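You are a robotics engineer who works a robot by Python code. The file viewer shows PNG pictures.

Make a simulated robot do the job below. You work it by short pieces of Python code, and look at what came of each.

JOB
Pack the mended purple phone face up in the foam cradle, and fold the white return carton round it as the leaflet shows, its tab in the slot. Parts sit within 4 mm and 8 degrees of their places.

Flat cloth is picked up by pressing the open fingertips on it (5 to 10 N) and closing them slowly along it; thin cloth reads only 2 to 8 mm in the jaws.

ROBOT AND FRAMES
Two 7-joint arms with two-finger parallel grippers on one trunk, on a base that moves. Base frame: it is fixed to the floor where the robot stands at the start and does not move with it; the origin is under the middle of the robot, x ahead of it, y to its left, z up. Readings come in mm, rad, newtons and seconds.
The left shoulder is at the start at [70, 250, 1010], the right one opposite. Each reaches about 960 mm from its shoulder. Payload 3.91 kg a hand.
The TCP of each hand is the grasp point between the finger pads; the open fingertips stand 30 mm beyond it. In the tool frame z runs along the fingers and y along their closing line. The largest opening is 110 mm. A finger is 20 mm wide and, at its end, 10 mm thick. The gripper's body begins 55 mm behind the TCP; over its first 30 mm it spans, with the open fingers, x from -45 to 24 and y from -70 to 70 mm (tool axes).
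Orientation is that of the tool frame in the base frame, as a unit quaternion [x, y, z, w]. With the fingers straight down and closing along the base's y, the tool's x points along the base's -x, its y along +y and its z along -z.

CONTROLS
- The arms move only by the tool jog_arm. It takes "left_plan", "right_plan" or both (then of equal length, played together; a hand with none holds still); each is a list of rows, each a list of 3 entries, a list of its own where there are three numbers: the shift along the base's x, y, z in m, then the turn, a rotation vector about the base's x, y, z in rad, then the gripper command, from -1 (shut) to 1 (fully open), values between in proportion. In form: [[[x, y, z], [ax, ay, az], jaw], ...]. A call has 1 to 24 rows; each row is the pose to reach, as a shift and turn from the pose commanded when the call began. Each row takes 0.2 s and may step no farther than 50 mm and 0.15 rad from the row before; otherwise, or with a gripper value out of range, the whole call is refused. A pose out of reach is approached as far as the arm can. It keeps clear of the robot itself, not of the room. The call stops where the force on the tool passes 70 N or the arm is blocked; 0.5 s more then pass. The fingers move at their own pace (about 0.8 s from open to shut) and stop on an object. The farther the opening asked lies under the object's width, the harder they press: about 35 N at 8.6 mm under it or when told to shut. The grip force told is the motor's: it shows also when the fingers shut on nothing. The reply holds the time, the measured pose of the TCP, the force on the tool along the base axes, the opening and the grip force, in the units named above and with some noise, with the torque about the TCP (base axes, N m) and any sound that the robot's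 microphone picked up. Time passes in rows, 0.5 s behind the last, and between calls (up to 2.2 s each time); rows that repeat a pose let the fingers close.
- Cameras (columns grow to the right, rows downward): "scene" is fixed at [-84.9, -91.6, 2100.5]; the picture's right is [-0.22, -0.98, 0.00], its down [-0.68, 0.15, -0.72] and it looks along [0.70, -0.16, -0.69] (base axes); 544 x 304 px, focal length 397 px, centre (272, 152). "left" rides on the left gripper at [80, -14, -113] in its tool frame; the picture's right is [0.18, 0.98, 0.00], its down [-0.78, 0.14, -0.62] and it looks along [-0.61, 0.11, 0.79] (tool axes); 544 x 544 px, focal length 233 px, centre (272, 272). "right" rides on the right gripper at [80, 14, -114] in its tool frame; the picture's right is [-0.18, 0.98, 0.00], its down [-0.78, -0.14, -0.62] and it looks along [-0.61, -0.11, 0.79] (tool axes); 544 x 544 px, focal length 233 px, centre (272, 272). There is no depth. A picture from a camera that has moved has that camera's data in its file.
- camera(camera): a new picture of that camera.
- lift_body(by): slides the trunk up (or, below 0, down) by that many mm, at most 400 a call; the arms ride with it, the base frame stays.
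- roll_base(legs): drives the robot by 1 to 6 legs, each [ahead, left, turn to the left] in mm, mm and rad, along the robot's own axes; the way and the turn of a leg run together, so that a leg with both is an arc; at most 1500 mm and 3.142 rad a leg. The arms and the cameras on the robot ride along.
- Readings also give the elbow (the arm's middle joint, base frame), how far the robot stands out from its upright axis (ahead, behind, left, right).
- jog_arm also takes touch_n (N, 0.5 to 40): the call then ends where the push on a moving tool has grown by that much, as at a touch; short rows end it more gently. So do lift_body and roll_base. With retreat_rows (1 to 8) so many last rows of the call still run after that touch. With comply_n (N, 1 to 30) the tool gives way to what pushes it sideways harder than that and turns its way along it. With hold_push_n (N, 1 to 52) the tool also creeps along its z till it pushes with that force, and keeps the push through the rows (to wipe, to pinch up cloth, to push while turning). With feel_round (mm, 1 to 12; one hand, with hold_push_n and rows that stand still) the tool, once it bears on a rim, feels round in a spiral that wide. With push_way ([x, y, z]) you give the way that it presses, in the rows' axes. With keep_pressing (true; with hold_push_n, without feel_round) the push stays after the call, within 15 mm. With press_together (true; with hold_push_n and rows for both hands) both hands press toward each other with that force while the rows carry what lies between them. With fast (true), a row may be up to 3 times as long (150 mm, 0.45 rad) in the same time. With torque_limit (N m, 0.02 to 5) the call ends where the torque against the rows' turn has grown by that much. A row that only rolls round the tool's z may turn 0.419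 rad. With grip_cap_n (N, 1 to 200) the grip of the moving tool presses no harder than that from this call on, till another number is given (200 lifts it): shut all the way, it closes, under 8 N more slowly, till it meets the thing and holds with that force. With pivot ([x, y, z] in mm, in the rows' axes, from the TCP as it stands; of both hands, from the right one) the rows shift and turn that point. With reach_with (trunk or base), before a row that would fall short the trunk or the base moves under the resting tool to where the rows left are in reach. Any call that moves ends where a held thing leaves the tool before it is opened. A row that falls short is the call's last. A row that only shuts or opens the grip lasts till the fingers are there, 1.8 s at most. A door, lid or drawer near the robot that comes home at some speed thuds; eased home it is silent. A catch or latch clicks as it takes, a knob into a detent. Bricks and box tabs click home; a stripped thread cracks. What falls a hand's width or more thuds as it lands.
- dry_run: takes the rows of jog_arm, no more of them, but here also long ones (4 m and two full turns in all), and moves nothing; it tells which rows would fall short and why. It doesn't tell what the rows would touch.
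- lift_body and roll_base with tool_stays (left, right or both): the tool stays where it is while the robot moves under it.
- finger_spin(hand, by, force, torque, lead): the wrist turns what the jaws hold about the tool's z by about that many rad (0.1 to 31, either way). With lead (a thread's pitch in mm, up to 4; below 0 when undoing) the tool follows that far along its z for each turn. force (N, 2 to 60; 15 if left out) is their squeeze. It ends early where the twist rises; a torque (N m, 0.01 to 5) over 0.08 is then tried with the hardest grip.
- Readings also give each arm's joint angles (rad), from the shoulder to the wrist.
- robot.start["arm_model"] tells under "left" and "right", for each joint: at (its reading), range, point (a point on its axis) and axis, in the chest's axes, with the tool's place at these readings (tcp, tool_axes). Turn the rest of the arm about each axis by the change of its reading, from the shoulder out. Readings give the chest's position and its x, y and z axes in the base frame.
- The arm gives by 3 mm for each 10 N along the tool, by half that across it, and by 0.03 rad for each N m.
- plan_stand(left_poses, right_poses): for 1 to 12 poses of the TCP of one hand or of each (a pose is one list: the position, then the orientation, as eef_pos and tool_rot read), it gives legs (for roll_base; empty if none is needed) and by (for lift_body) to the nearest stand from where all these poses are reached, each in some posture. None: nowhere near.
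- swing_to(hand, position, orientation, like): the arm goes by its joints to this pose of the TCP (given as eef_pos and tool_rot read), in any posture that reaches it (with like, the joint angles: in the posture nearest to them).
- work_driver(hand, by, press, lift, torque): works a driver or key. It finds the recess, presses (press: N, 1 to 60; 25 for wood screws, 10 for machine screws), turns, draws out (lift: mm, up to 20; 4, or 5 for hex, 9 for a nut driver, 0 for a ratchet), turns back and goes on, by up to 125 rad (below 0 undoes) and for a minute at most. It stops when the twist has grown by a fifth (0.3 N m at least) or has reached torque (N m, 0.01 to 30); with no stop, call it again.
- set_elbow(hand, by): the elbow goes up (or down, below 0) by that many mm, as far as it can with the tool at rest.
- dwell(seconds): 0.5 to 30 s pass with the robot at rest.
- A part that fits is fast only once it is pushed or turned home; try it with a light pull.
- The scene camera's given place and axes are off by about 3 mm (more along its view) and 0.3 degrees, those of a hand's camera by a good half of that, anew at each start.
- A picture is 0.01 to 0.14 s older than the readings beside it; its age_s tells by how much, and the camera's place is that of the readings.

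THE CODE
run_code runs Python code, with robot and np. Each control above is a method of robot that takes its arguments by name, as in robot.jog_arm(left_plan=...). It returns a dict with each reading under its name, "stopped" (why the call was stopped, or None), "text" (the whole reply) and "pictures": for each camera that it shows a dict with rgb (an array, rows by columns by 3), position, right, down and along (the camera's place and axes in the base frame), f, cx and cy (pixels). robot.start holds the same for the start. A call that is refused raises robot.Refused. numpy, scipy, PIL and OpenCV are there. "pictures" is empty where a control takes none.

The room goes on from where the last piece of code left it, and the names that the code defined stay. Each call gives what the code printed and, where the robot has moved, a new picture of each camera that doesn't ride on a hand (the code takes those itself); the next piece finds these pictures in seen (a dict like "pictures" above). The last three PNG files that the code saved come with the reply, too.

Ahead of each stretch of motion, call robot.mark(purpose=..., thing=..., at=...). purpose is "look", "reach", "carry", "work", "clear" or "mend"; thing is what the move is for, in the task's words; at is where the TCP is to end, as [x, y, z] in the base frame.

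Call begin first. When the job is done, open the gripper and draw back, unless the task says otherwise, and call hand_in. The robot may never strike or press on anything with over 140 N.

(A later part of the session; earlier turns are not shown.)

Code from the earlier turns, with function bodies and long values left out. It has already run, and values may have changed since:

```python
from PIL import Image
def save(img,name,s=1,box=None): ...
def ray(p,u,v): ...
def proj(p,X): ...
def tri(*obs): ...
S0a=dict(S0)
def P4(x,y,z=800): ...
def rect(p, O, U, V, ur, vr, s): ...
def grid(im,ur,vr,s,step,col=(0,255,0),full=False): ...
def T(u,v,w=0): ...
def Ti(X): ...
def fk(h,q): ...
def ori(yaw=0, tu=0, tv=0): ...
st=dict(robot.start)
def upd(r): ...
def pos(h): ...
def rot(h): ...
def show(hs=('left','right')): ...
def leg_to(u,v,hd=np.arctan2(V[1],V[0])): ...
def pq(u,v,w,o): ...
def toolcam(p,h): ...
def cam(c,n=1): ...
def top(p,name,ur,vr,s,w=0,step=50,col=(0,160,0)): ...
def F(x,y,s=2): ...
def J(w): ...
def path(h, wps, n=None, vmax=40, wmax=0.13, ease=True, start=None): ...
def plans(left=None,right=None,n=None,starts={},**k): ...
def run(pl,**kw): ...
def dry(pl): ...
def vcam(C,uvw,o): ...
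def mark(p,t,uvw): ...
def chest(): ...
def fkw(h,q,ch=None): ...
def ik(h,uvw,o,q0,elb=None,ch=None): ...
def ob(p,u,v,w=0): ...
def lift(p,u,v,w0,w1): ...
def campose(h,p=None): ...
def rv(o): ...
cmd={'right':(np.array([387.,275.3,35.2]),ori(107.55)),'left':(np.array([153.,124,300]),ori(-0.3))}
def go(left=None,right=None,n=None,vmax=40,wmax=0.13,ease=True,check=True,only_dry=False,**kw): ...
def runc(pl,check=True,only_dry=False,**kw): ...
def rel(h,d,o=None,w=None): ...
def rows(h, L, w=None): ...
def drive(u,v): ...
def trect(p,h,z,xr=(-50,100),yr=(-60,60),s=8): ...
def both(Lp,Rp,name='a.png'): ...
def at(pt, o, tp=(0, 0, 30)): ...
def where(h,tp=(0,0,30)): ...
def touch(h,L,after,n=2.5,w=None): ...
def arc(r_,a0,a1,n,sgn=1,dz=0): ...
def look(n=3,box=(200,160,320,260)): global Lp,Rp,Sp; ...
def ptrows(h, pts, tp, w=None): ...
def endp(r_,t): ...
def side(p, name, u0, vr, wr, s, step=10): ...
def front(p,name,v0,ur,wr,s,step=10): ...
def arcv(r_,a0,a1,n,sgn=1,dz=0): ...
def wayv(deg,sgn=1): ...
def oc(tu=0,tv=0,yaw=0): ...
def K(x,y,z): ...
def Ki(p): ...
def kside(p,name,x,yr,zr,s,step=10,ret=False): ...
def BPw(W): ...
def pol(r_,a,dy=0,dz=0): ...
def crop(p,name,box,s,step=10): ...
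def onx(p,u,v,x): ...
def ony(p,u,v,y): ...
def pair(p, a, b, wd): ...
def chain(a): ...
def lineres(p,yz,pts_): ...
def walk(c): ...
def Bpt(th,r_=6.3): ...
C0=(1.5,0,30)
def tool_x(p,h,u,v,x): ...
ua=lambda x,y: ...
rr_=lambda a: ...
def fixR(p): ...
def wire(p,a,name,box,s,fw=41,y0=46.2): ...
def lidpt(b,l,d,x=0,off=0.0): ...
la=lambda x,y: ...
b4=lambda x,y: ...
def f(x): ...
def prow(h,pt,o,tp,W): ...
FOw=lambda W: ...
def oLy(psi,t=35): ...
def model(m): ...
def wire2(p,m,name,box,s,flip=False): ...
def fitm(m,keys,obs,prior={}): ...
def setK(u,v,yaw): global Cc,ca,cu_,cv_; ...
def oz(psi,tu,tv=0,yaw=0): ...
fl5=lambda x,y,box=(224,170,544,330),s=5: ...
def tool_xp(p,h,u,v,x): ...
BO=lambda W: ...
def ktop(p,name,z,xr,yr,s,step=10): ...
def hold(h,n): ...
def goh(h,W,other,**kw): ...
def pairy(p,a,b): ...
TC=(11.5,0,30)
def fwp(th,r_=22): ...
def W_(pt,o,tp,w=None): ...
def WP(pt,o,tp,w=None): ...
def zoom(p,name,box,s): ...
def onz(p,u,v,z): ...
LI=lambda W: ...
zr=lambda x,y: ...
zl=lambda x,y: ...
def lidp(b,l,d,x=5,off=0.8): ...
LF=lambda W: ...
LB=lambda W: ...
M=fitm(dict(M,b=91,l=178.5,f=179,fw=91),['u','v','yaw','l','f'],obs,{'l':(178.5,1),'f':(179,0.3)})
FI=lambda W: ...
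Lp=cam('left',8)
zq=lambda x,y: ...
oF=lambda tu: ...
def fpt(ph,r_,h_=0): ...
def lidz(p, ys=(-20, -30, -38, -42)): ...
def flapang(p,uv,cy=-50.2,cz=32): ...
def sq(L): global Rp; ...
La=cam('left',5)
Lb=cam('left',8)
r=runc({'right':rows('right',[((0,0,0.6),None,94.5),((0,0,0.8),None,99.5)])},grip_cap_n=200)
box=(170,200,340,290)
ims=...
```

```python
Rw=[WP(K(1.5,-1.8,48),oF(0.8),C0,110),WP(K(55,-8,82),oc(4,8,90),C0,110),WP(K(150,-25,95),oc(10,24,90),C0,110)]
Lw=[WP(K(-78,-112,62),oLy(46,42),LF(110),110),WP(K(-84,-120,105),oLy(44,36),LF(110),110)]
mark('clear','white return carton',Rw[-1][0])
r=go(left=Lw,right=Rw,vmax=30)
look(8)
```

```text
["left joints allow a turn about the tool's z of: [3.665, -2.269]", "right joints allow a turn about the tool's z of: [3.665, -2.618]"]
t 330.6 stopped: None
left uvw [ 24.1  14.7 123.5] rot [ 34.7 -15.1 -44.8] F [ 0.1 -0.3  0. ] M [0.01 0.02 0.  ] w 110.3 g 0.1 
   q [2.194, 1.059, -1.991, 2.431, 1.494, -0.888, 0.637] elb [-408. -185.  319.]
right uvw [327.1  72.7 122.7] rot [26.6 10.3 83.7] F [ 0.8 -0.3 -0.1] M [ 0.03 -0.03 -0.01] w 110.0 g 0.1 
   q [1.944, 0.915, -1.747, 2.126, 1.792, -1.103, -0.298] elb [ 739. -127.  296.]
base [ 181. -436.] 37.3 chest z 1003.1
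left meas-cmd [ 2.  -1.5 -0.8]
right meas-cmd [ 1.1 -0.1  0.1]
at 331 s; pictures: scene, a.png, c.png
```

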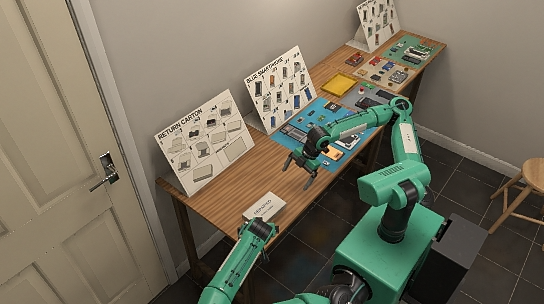

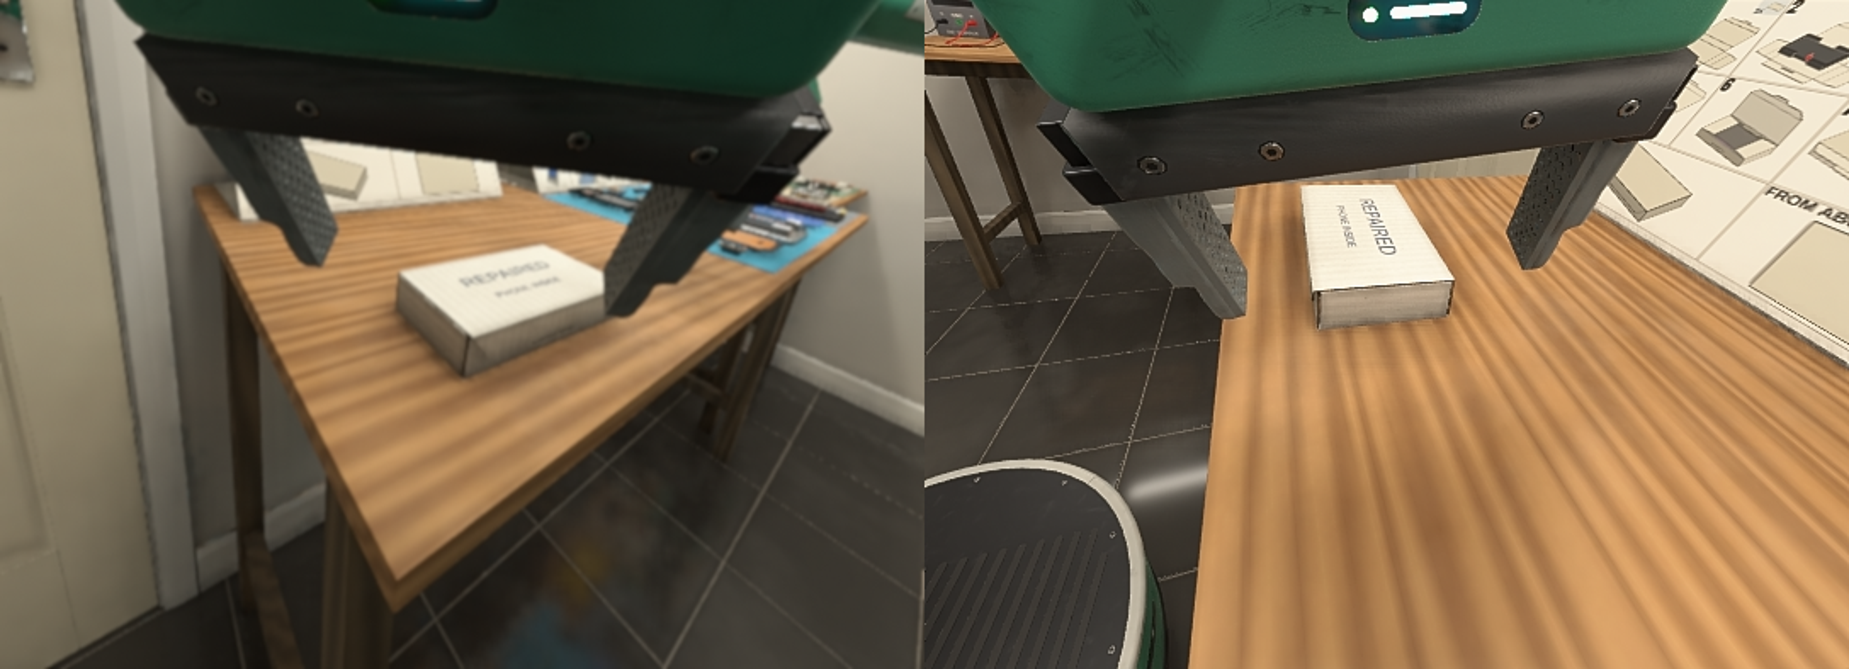

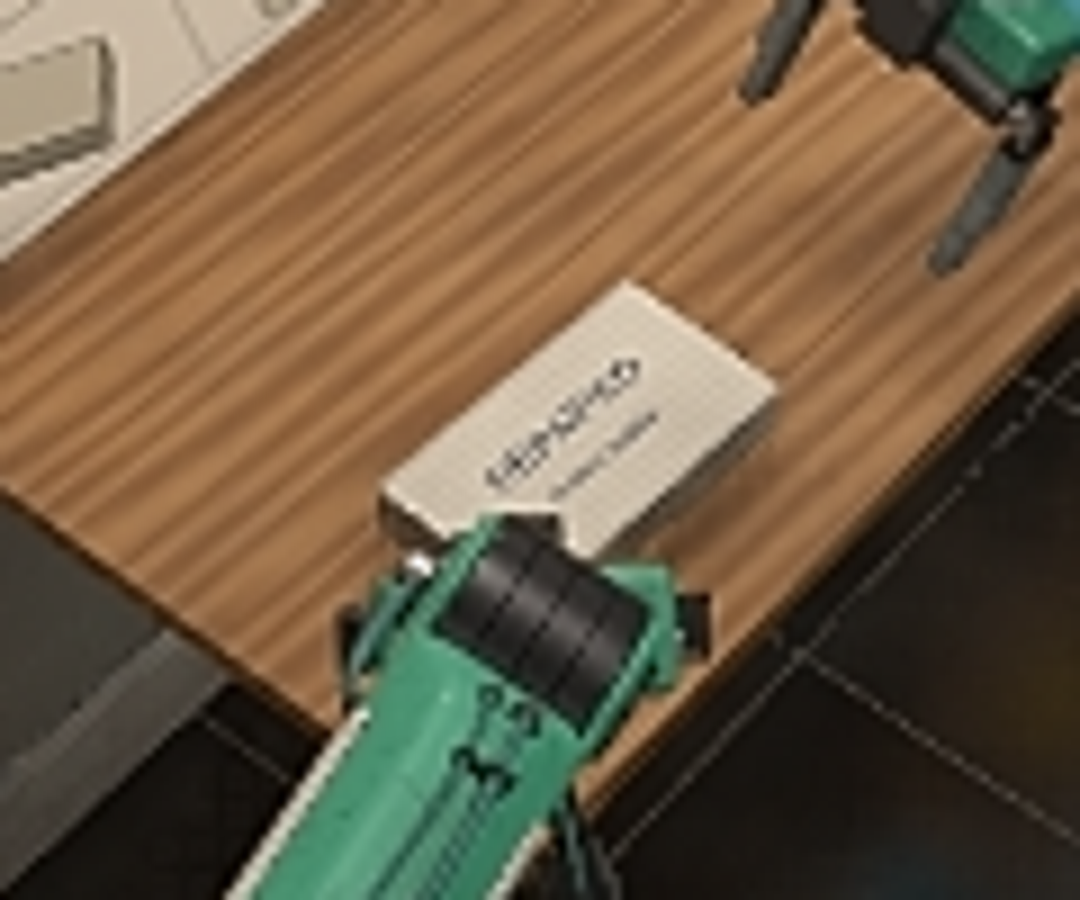

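```python
R_a=cam('right',10)
r=upd(robot.dwell(seconds=4));print([l for l in r['text'].split('\n') if 'heard' in l])
Rp=fixR(cam('right',10));Lp=cam('left',10);Sp=cam('scene',10)
box=(220,190,335,295)
z_=lambda p:np.array(Image.fromarray(p['rgb'][box[1]:box[3],box[0]:box[2]]).resize((115*8,105*8),Image.BICUBIC))[::-1,::-1]
save(np.hstack([z_(R_a),z_(Rp)]),'a.png')
zoom(Lp,'b.png',(170,160,320,260),10)
A_=S0a['rgb'].astype(float);B_=Sp['rgb'].astype(float)
crop_=lambda im:np.array(Image.fromarray(im[0:270,140:460].astype(np.uint8)).resize((320*3,270*3),Image.BICUBIC))
save(np.hstack([crop_(A_),crop_(B_)]),'c.png')
```

```text
[]
at 335 s; pictures: scene, a.png, b.png, c.png
```

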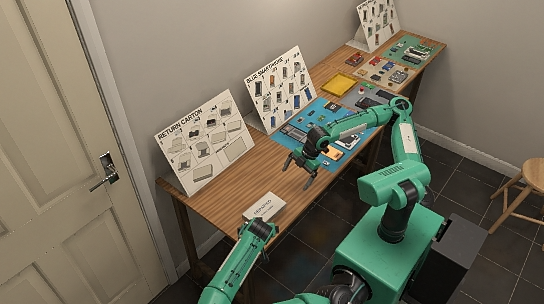

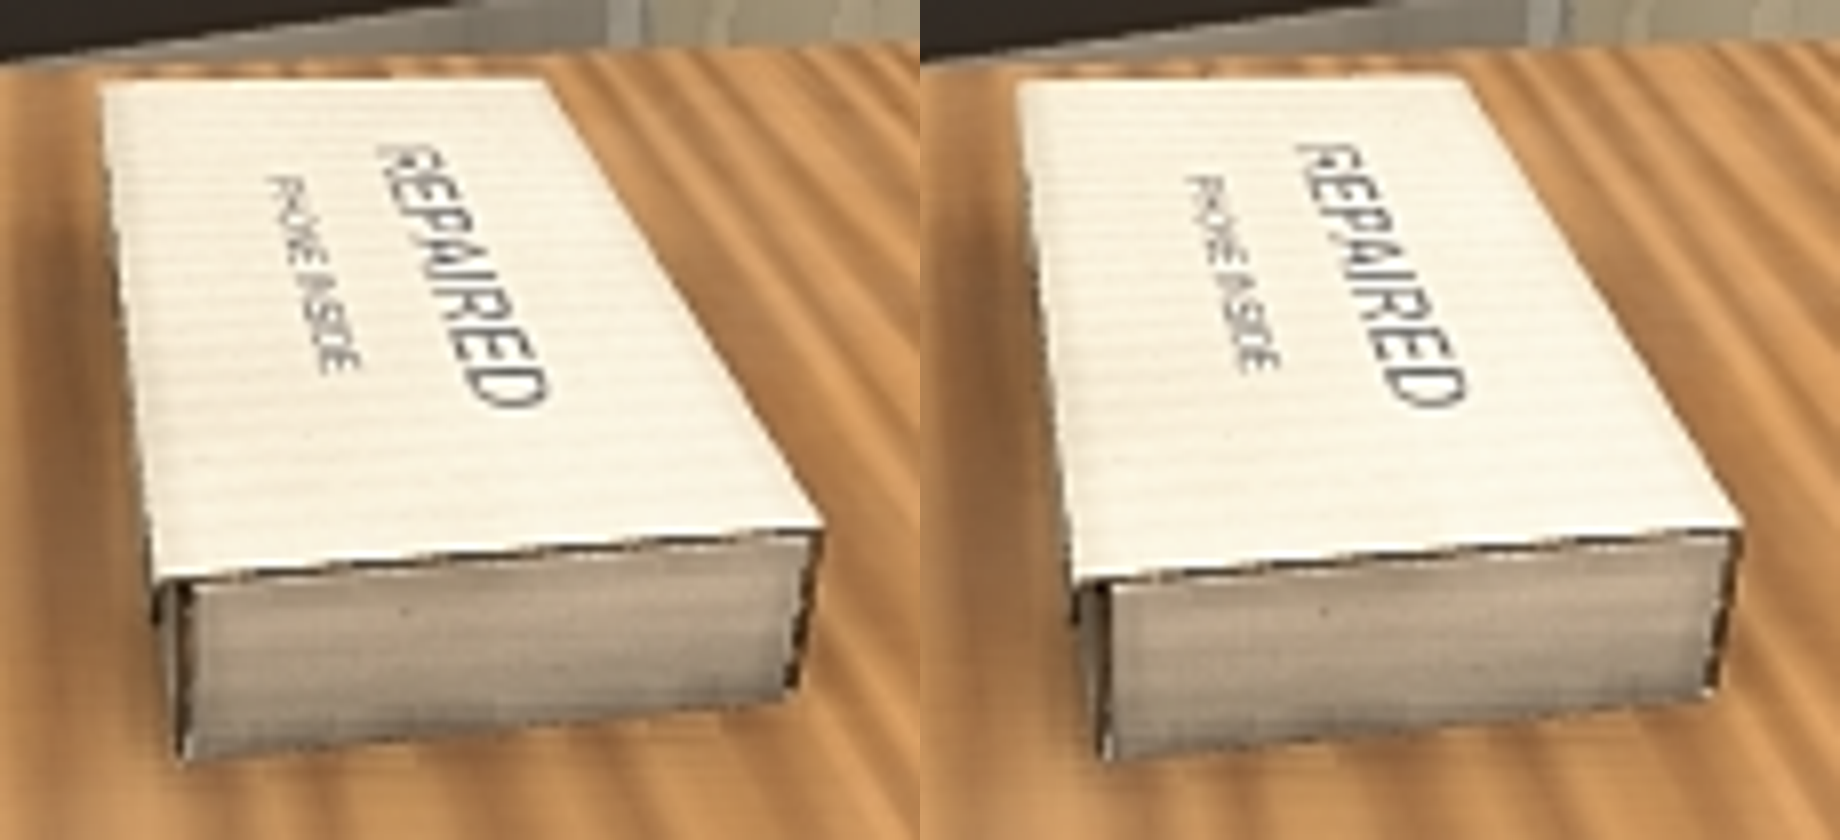

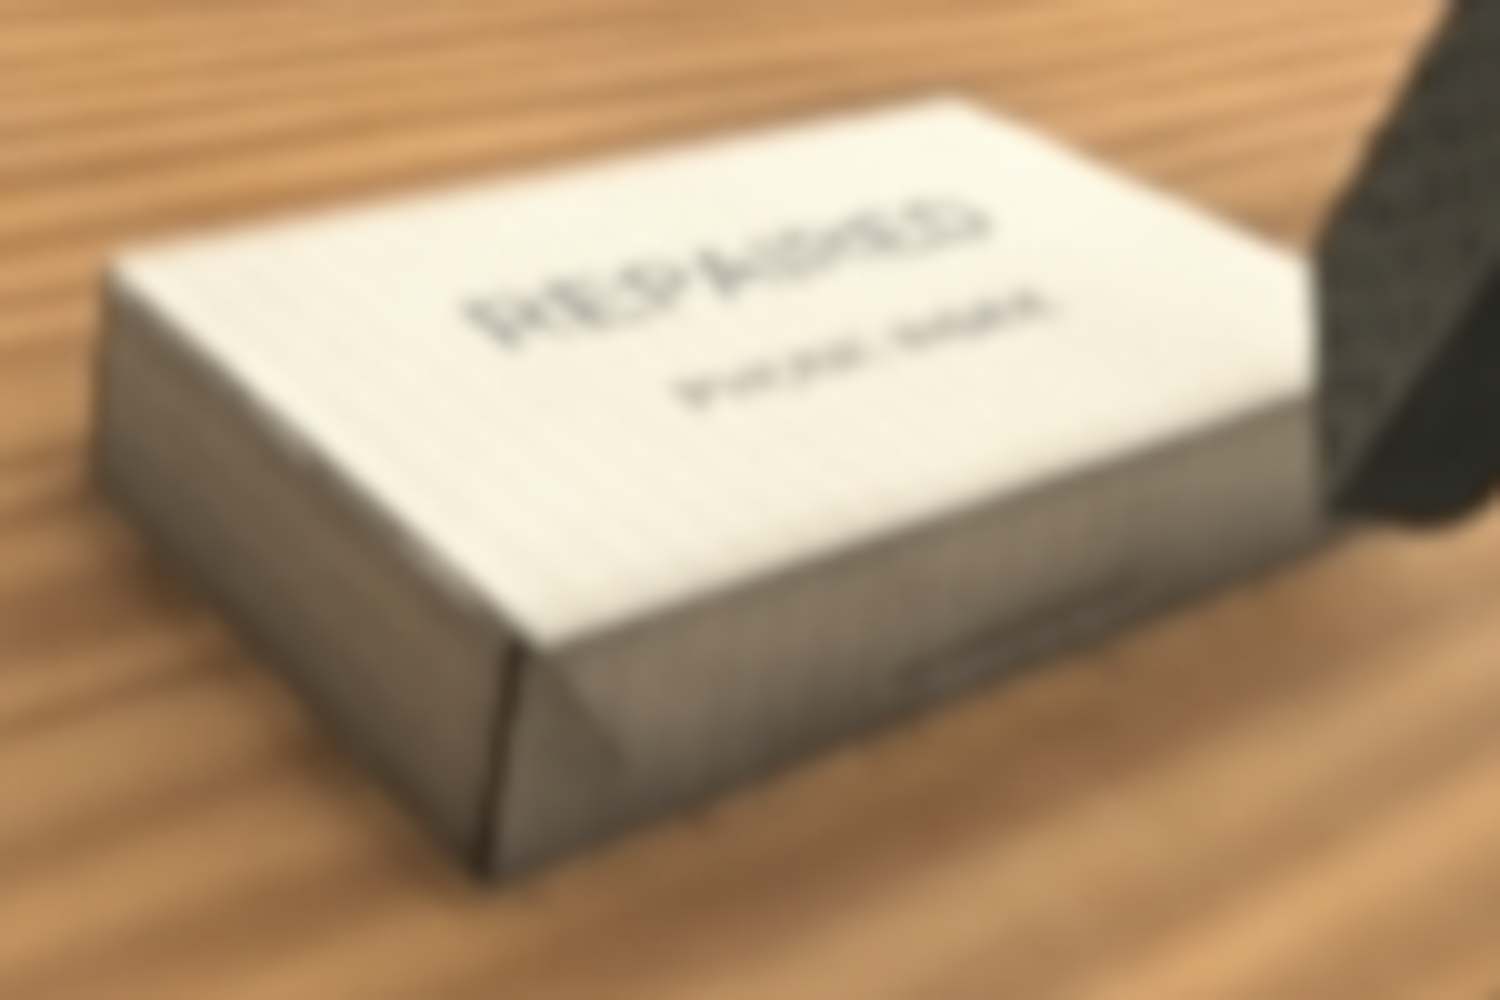

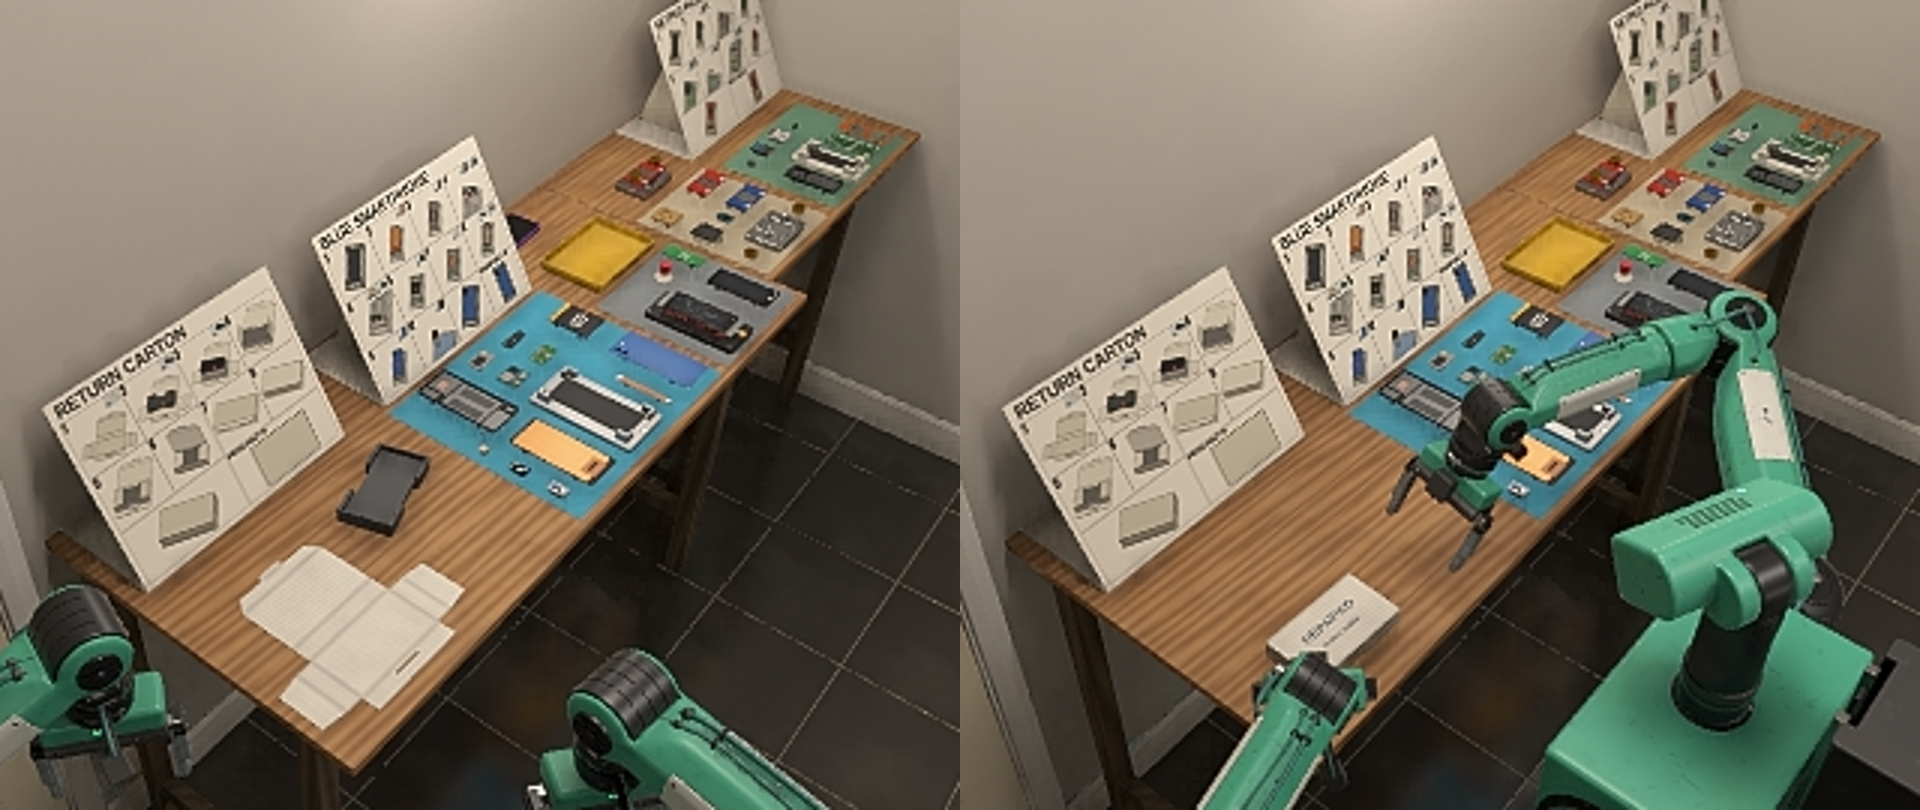

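```python
za=lambda x,y:(335-x/8,295-y/8);zb=lambda x,y:(320-x/10,260-y/10)
obs=[(Rp,k,za(*q_)) for k,q_ in[('HR',(821,527)),('CR',(154,584)),('F0R',(183,753)),('B0R',(793,689)),('HL',(540,80)),('CL',(101,88)),('WfR',(192,594)),('WbR',(808,542))]]
MF=fitm(dict(M,b=91,l=180,f=270,fw=90,rw=90),['u','v','yaw','b','l','rw'],obs)
obs=[(Lp,k,zb(*q_)) for k,q_ in[('HL',(108,262)),('CL',(550,648)),('HR',(952,95)),('F0L',(485,875)),('B0L',(92,480)),('WfL',(508,640)),(('WfL','WbL'),(300,462))]]
MG=fitm(MF,['u','v','yaw','b','l','lw'],obs)
```

```text
{'u': 165.8, 'v': 110.4, 'yaw': -2.7, 'b': 92.5, 'l': 180.6, 'f': 270.0, 't': 87.0, 'fw': 90.0, 'rw': 89.5, 'rf': 0.0, 'lw': 92.0, 'lf': 0.0} [ 0.5 -0.1 -0.5 -0.2  0.6 -0.2  0.1 -0.3  0.2  0.7 -0.2  0.3 -0.1  0.3
 -0.6  0.1]
{'u': 164.0, 'v': 107.9, 'yaw': -1.7, 'b': 93.4, 'l': 180.4, 'f': 270.0, 't': 87.0, 'fw': 90.0, 'rw': 89.5, 'rf': 0.0, 'lw': 87.4, 'lf': 0.0} [ 0.3 -0.1  0.2  0.  -0.3 -0.1 -1.  -0.7  0.8  1.3  0.3  0.2 -0.2]
at 335 s; pictures: none, as the robot has not moved
```

Request:
hand_in()

```text
Handed in.
```

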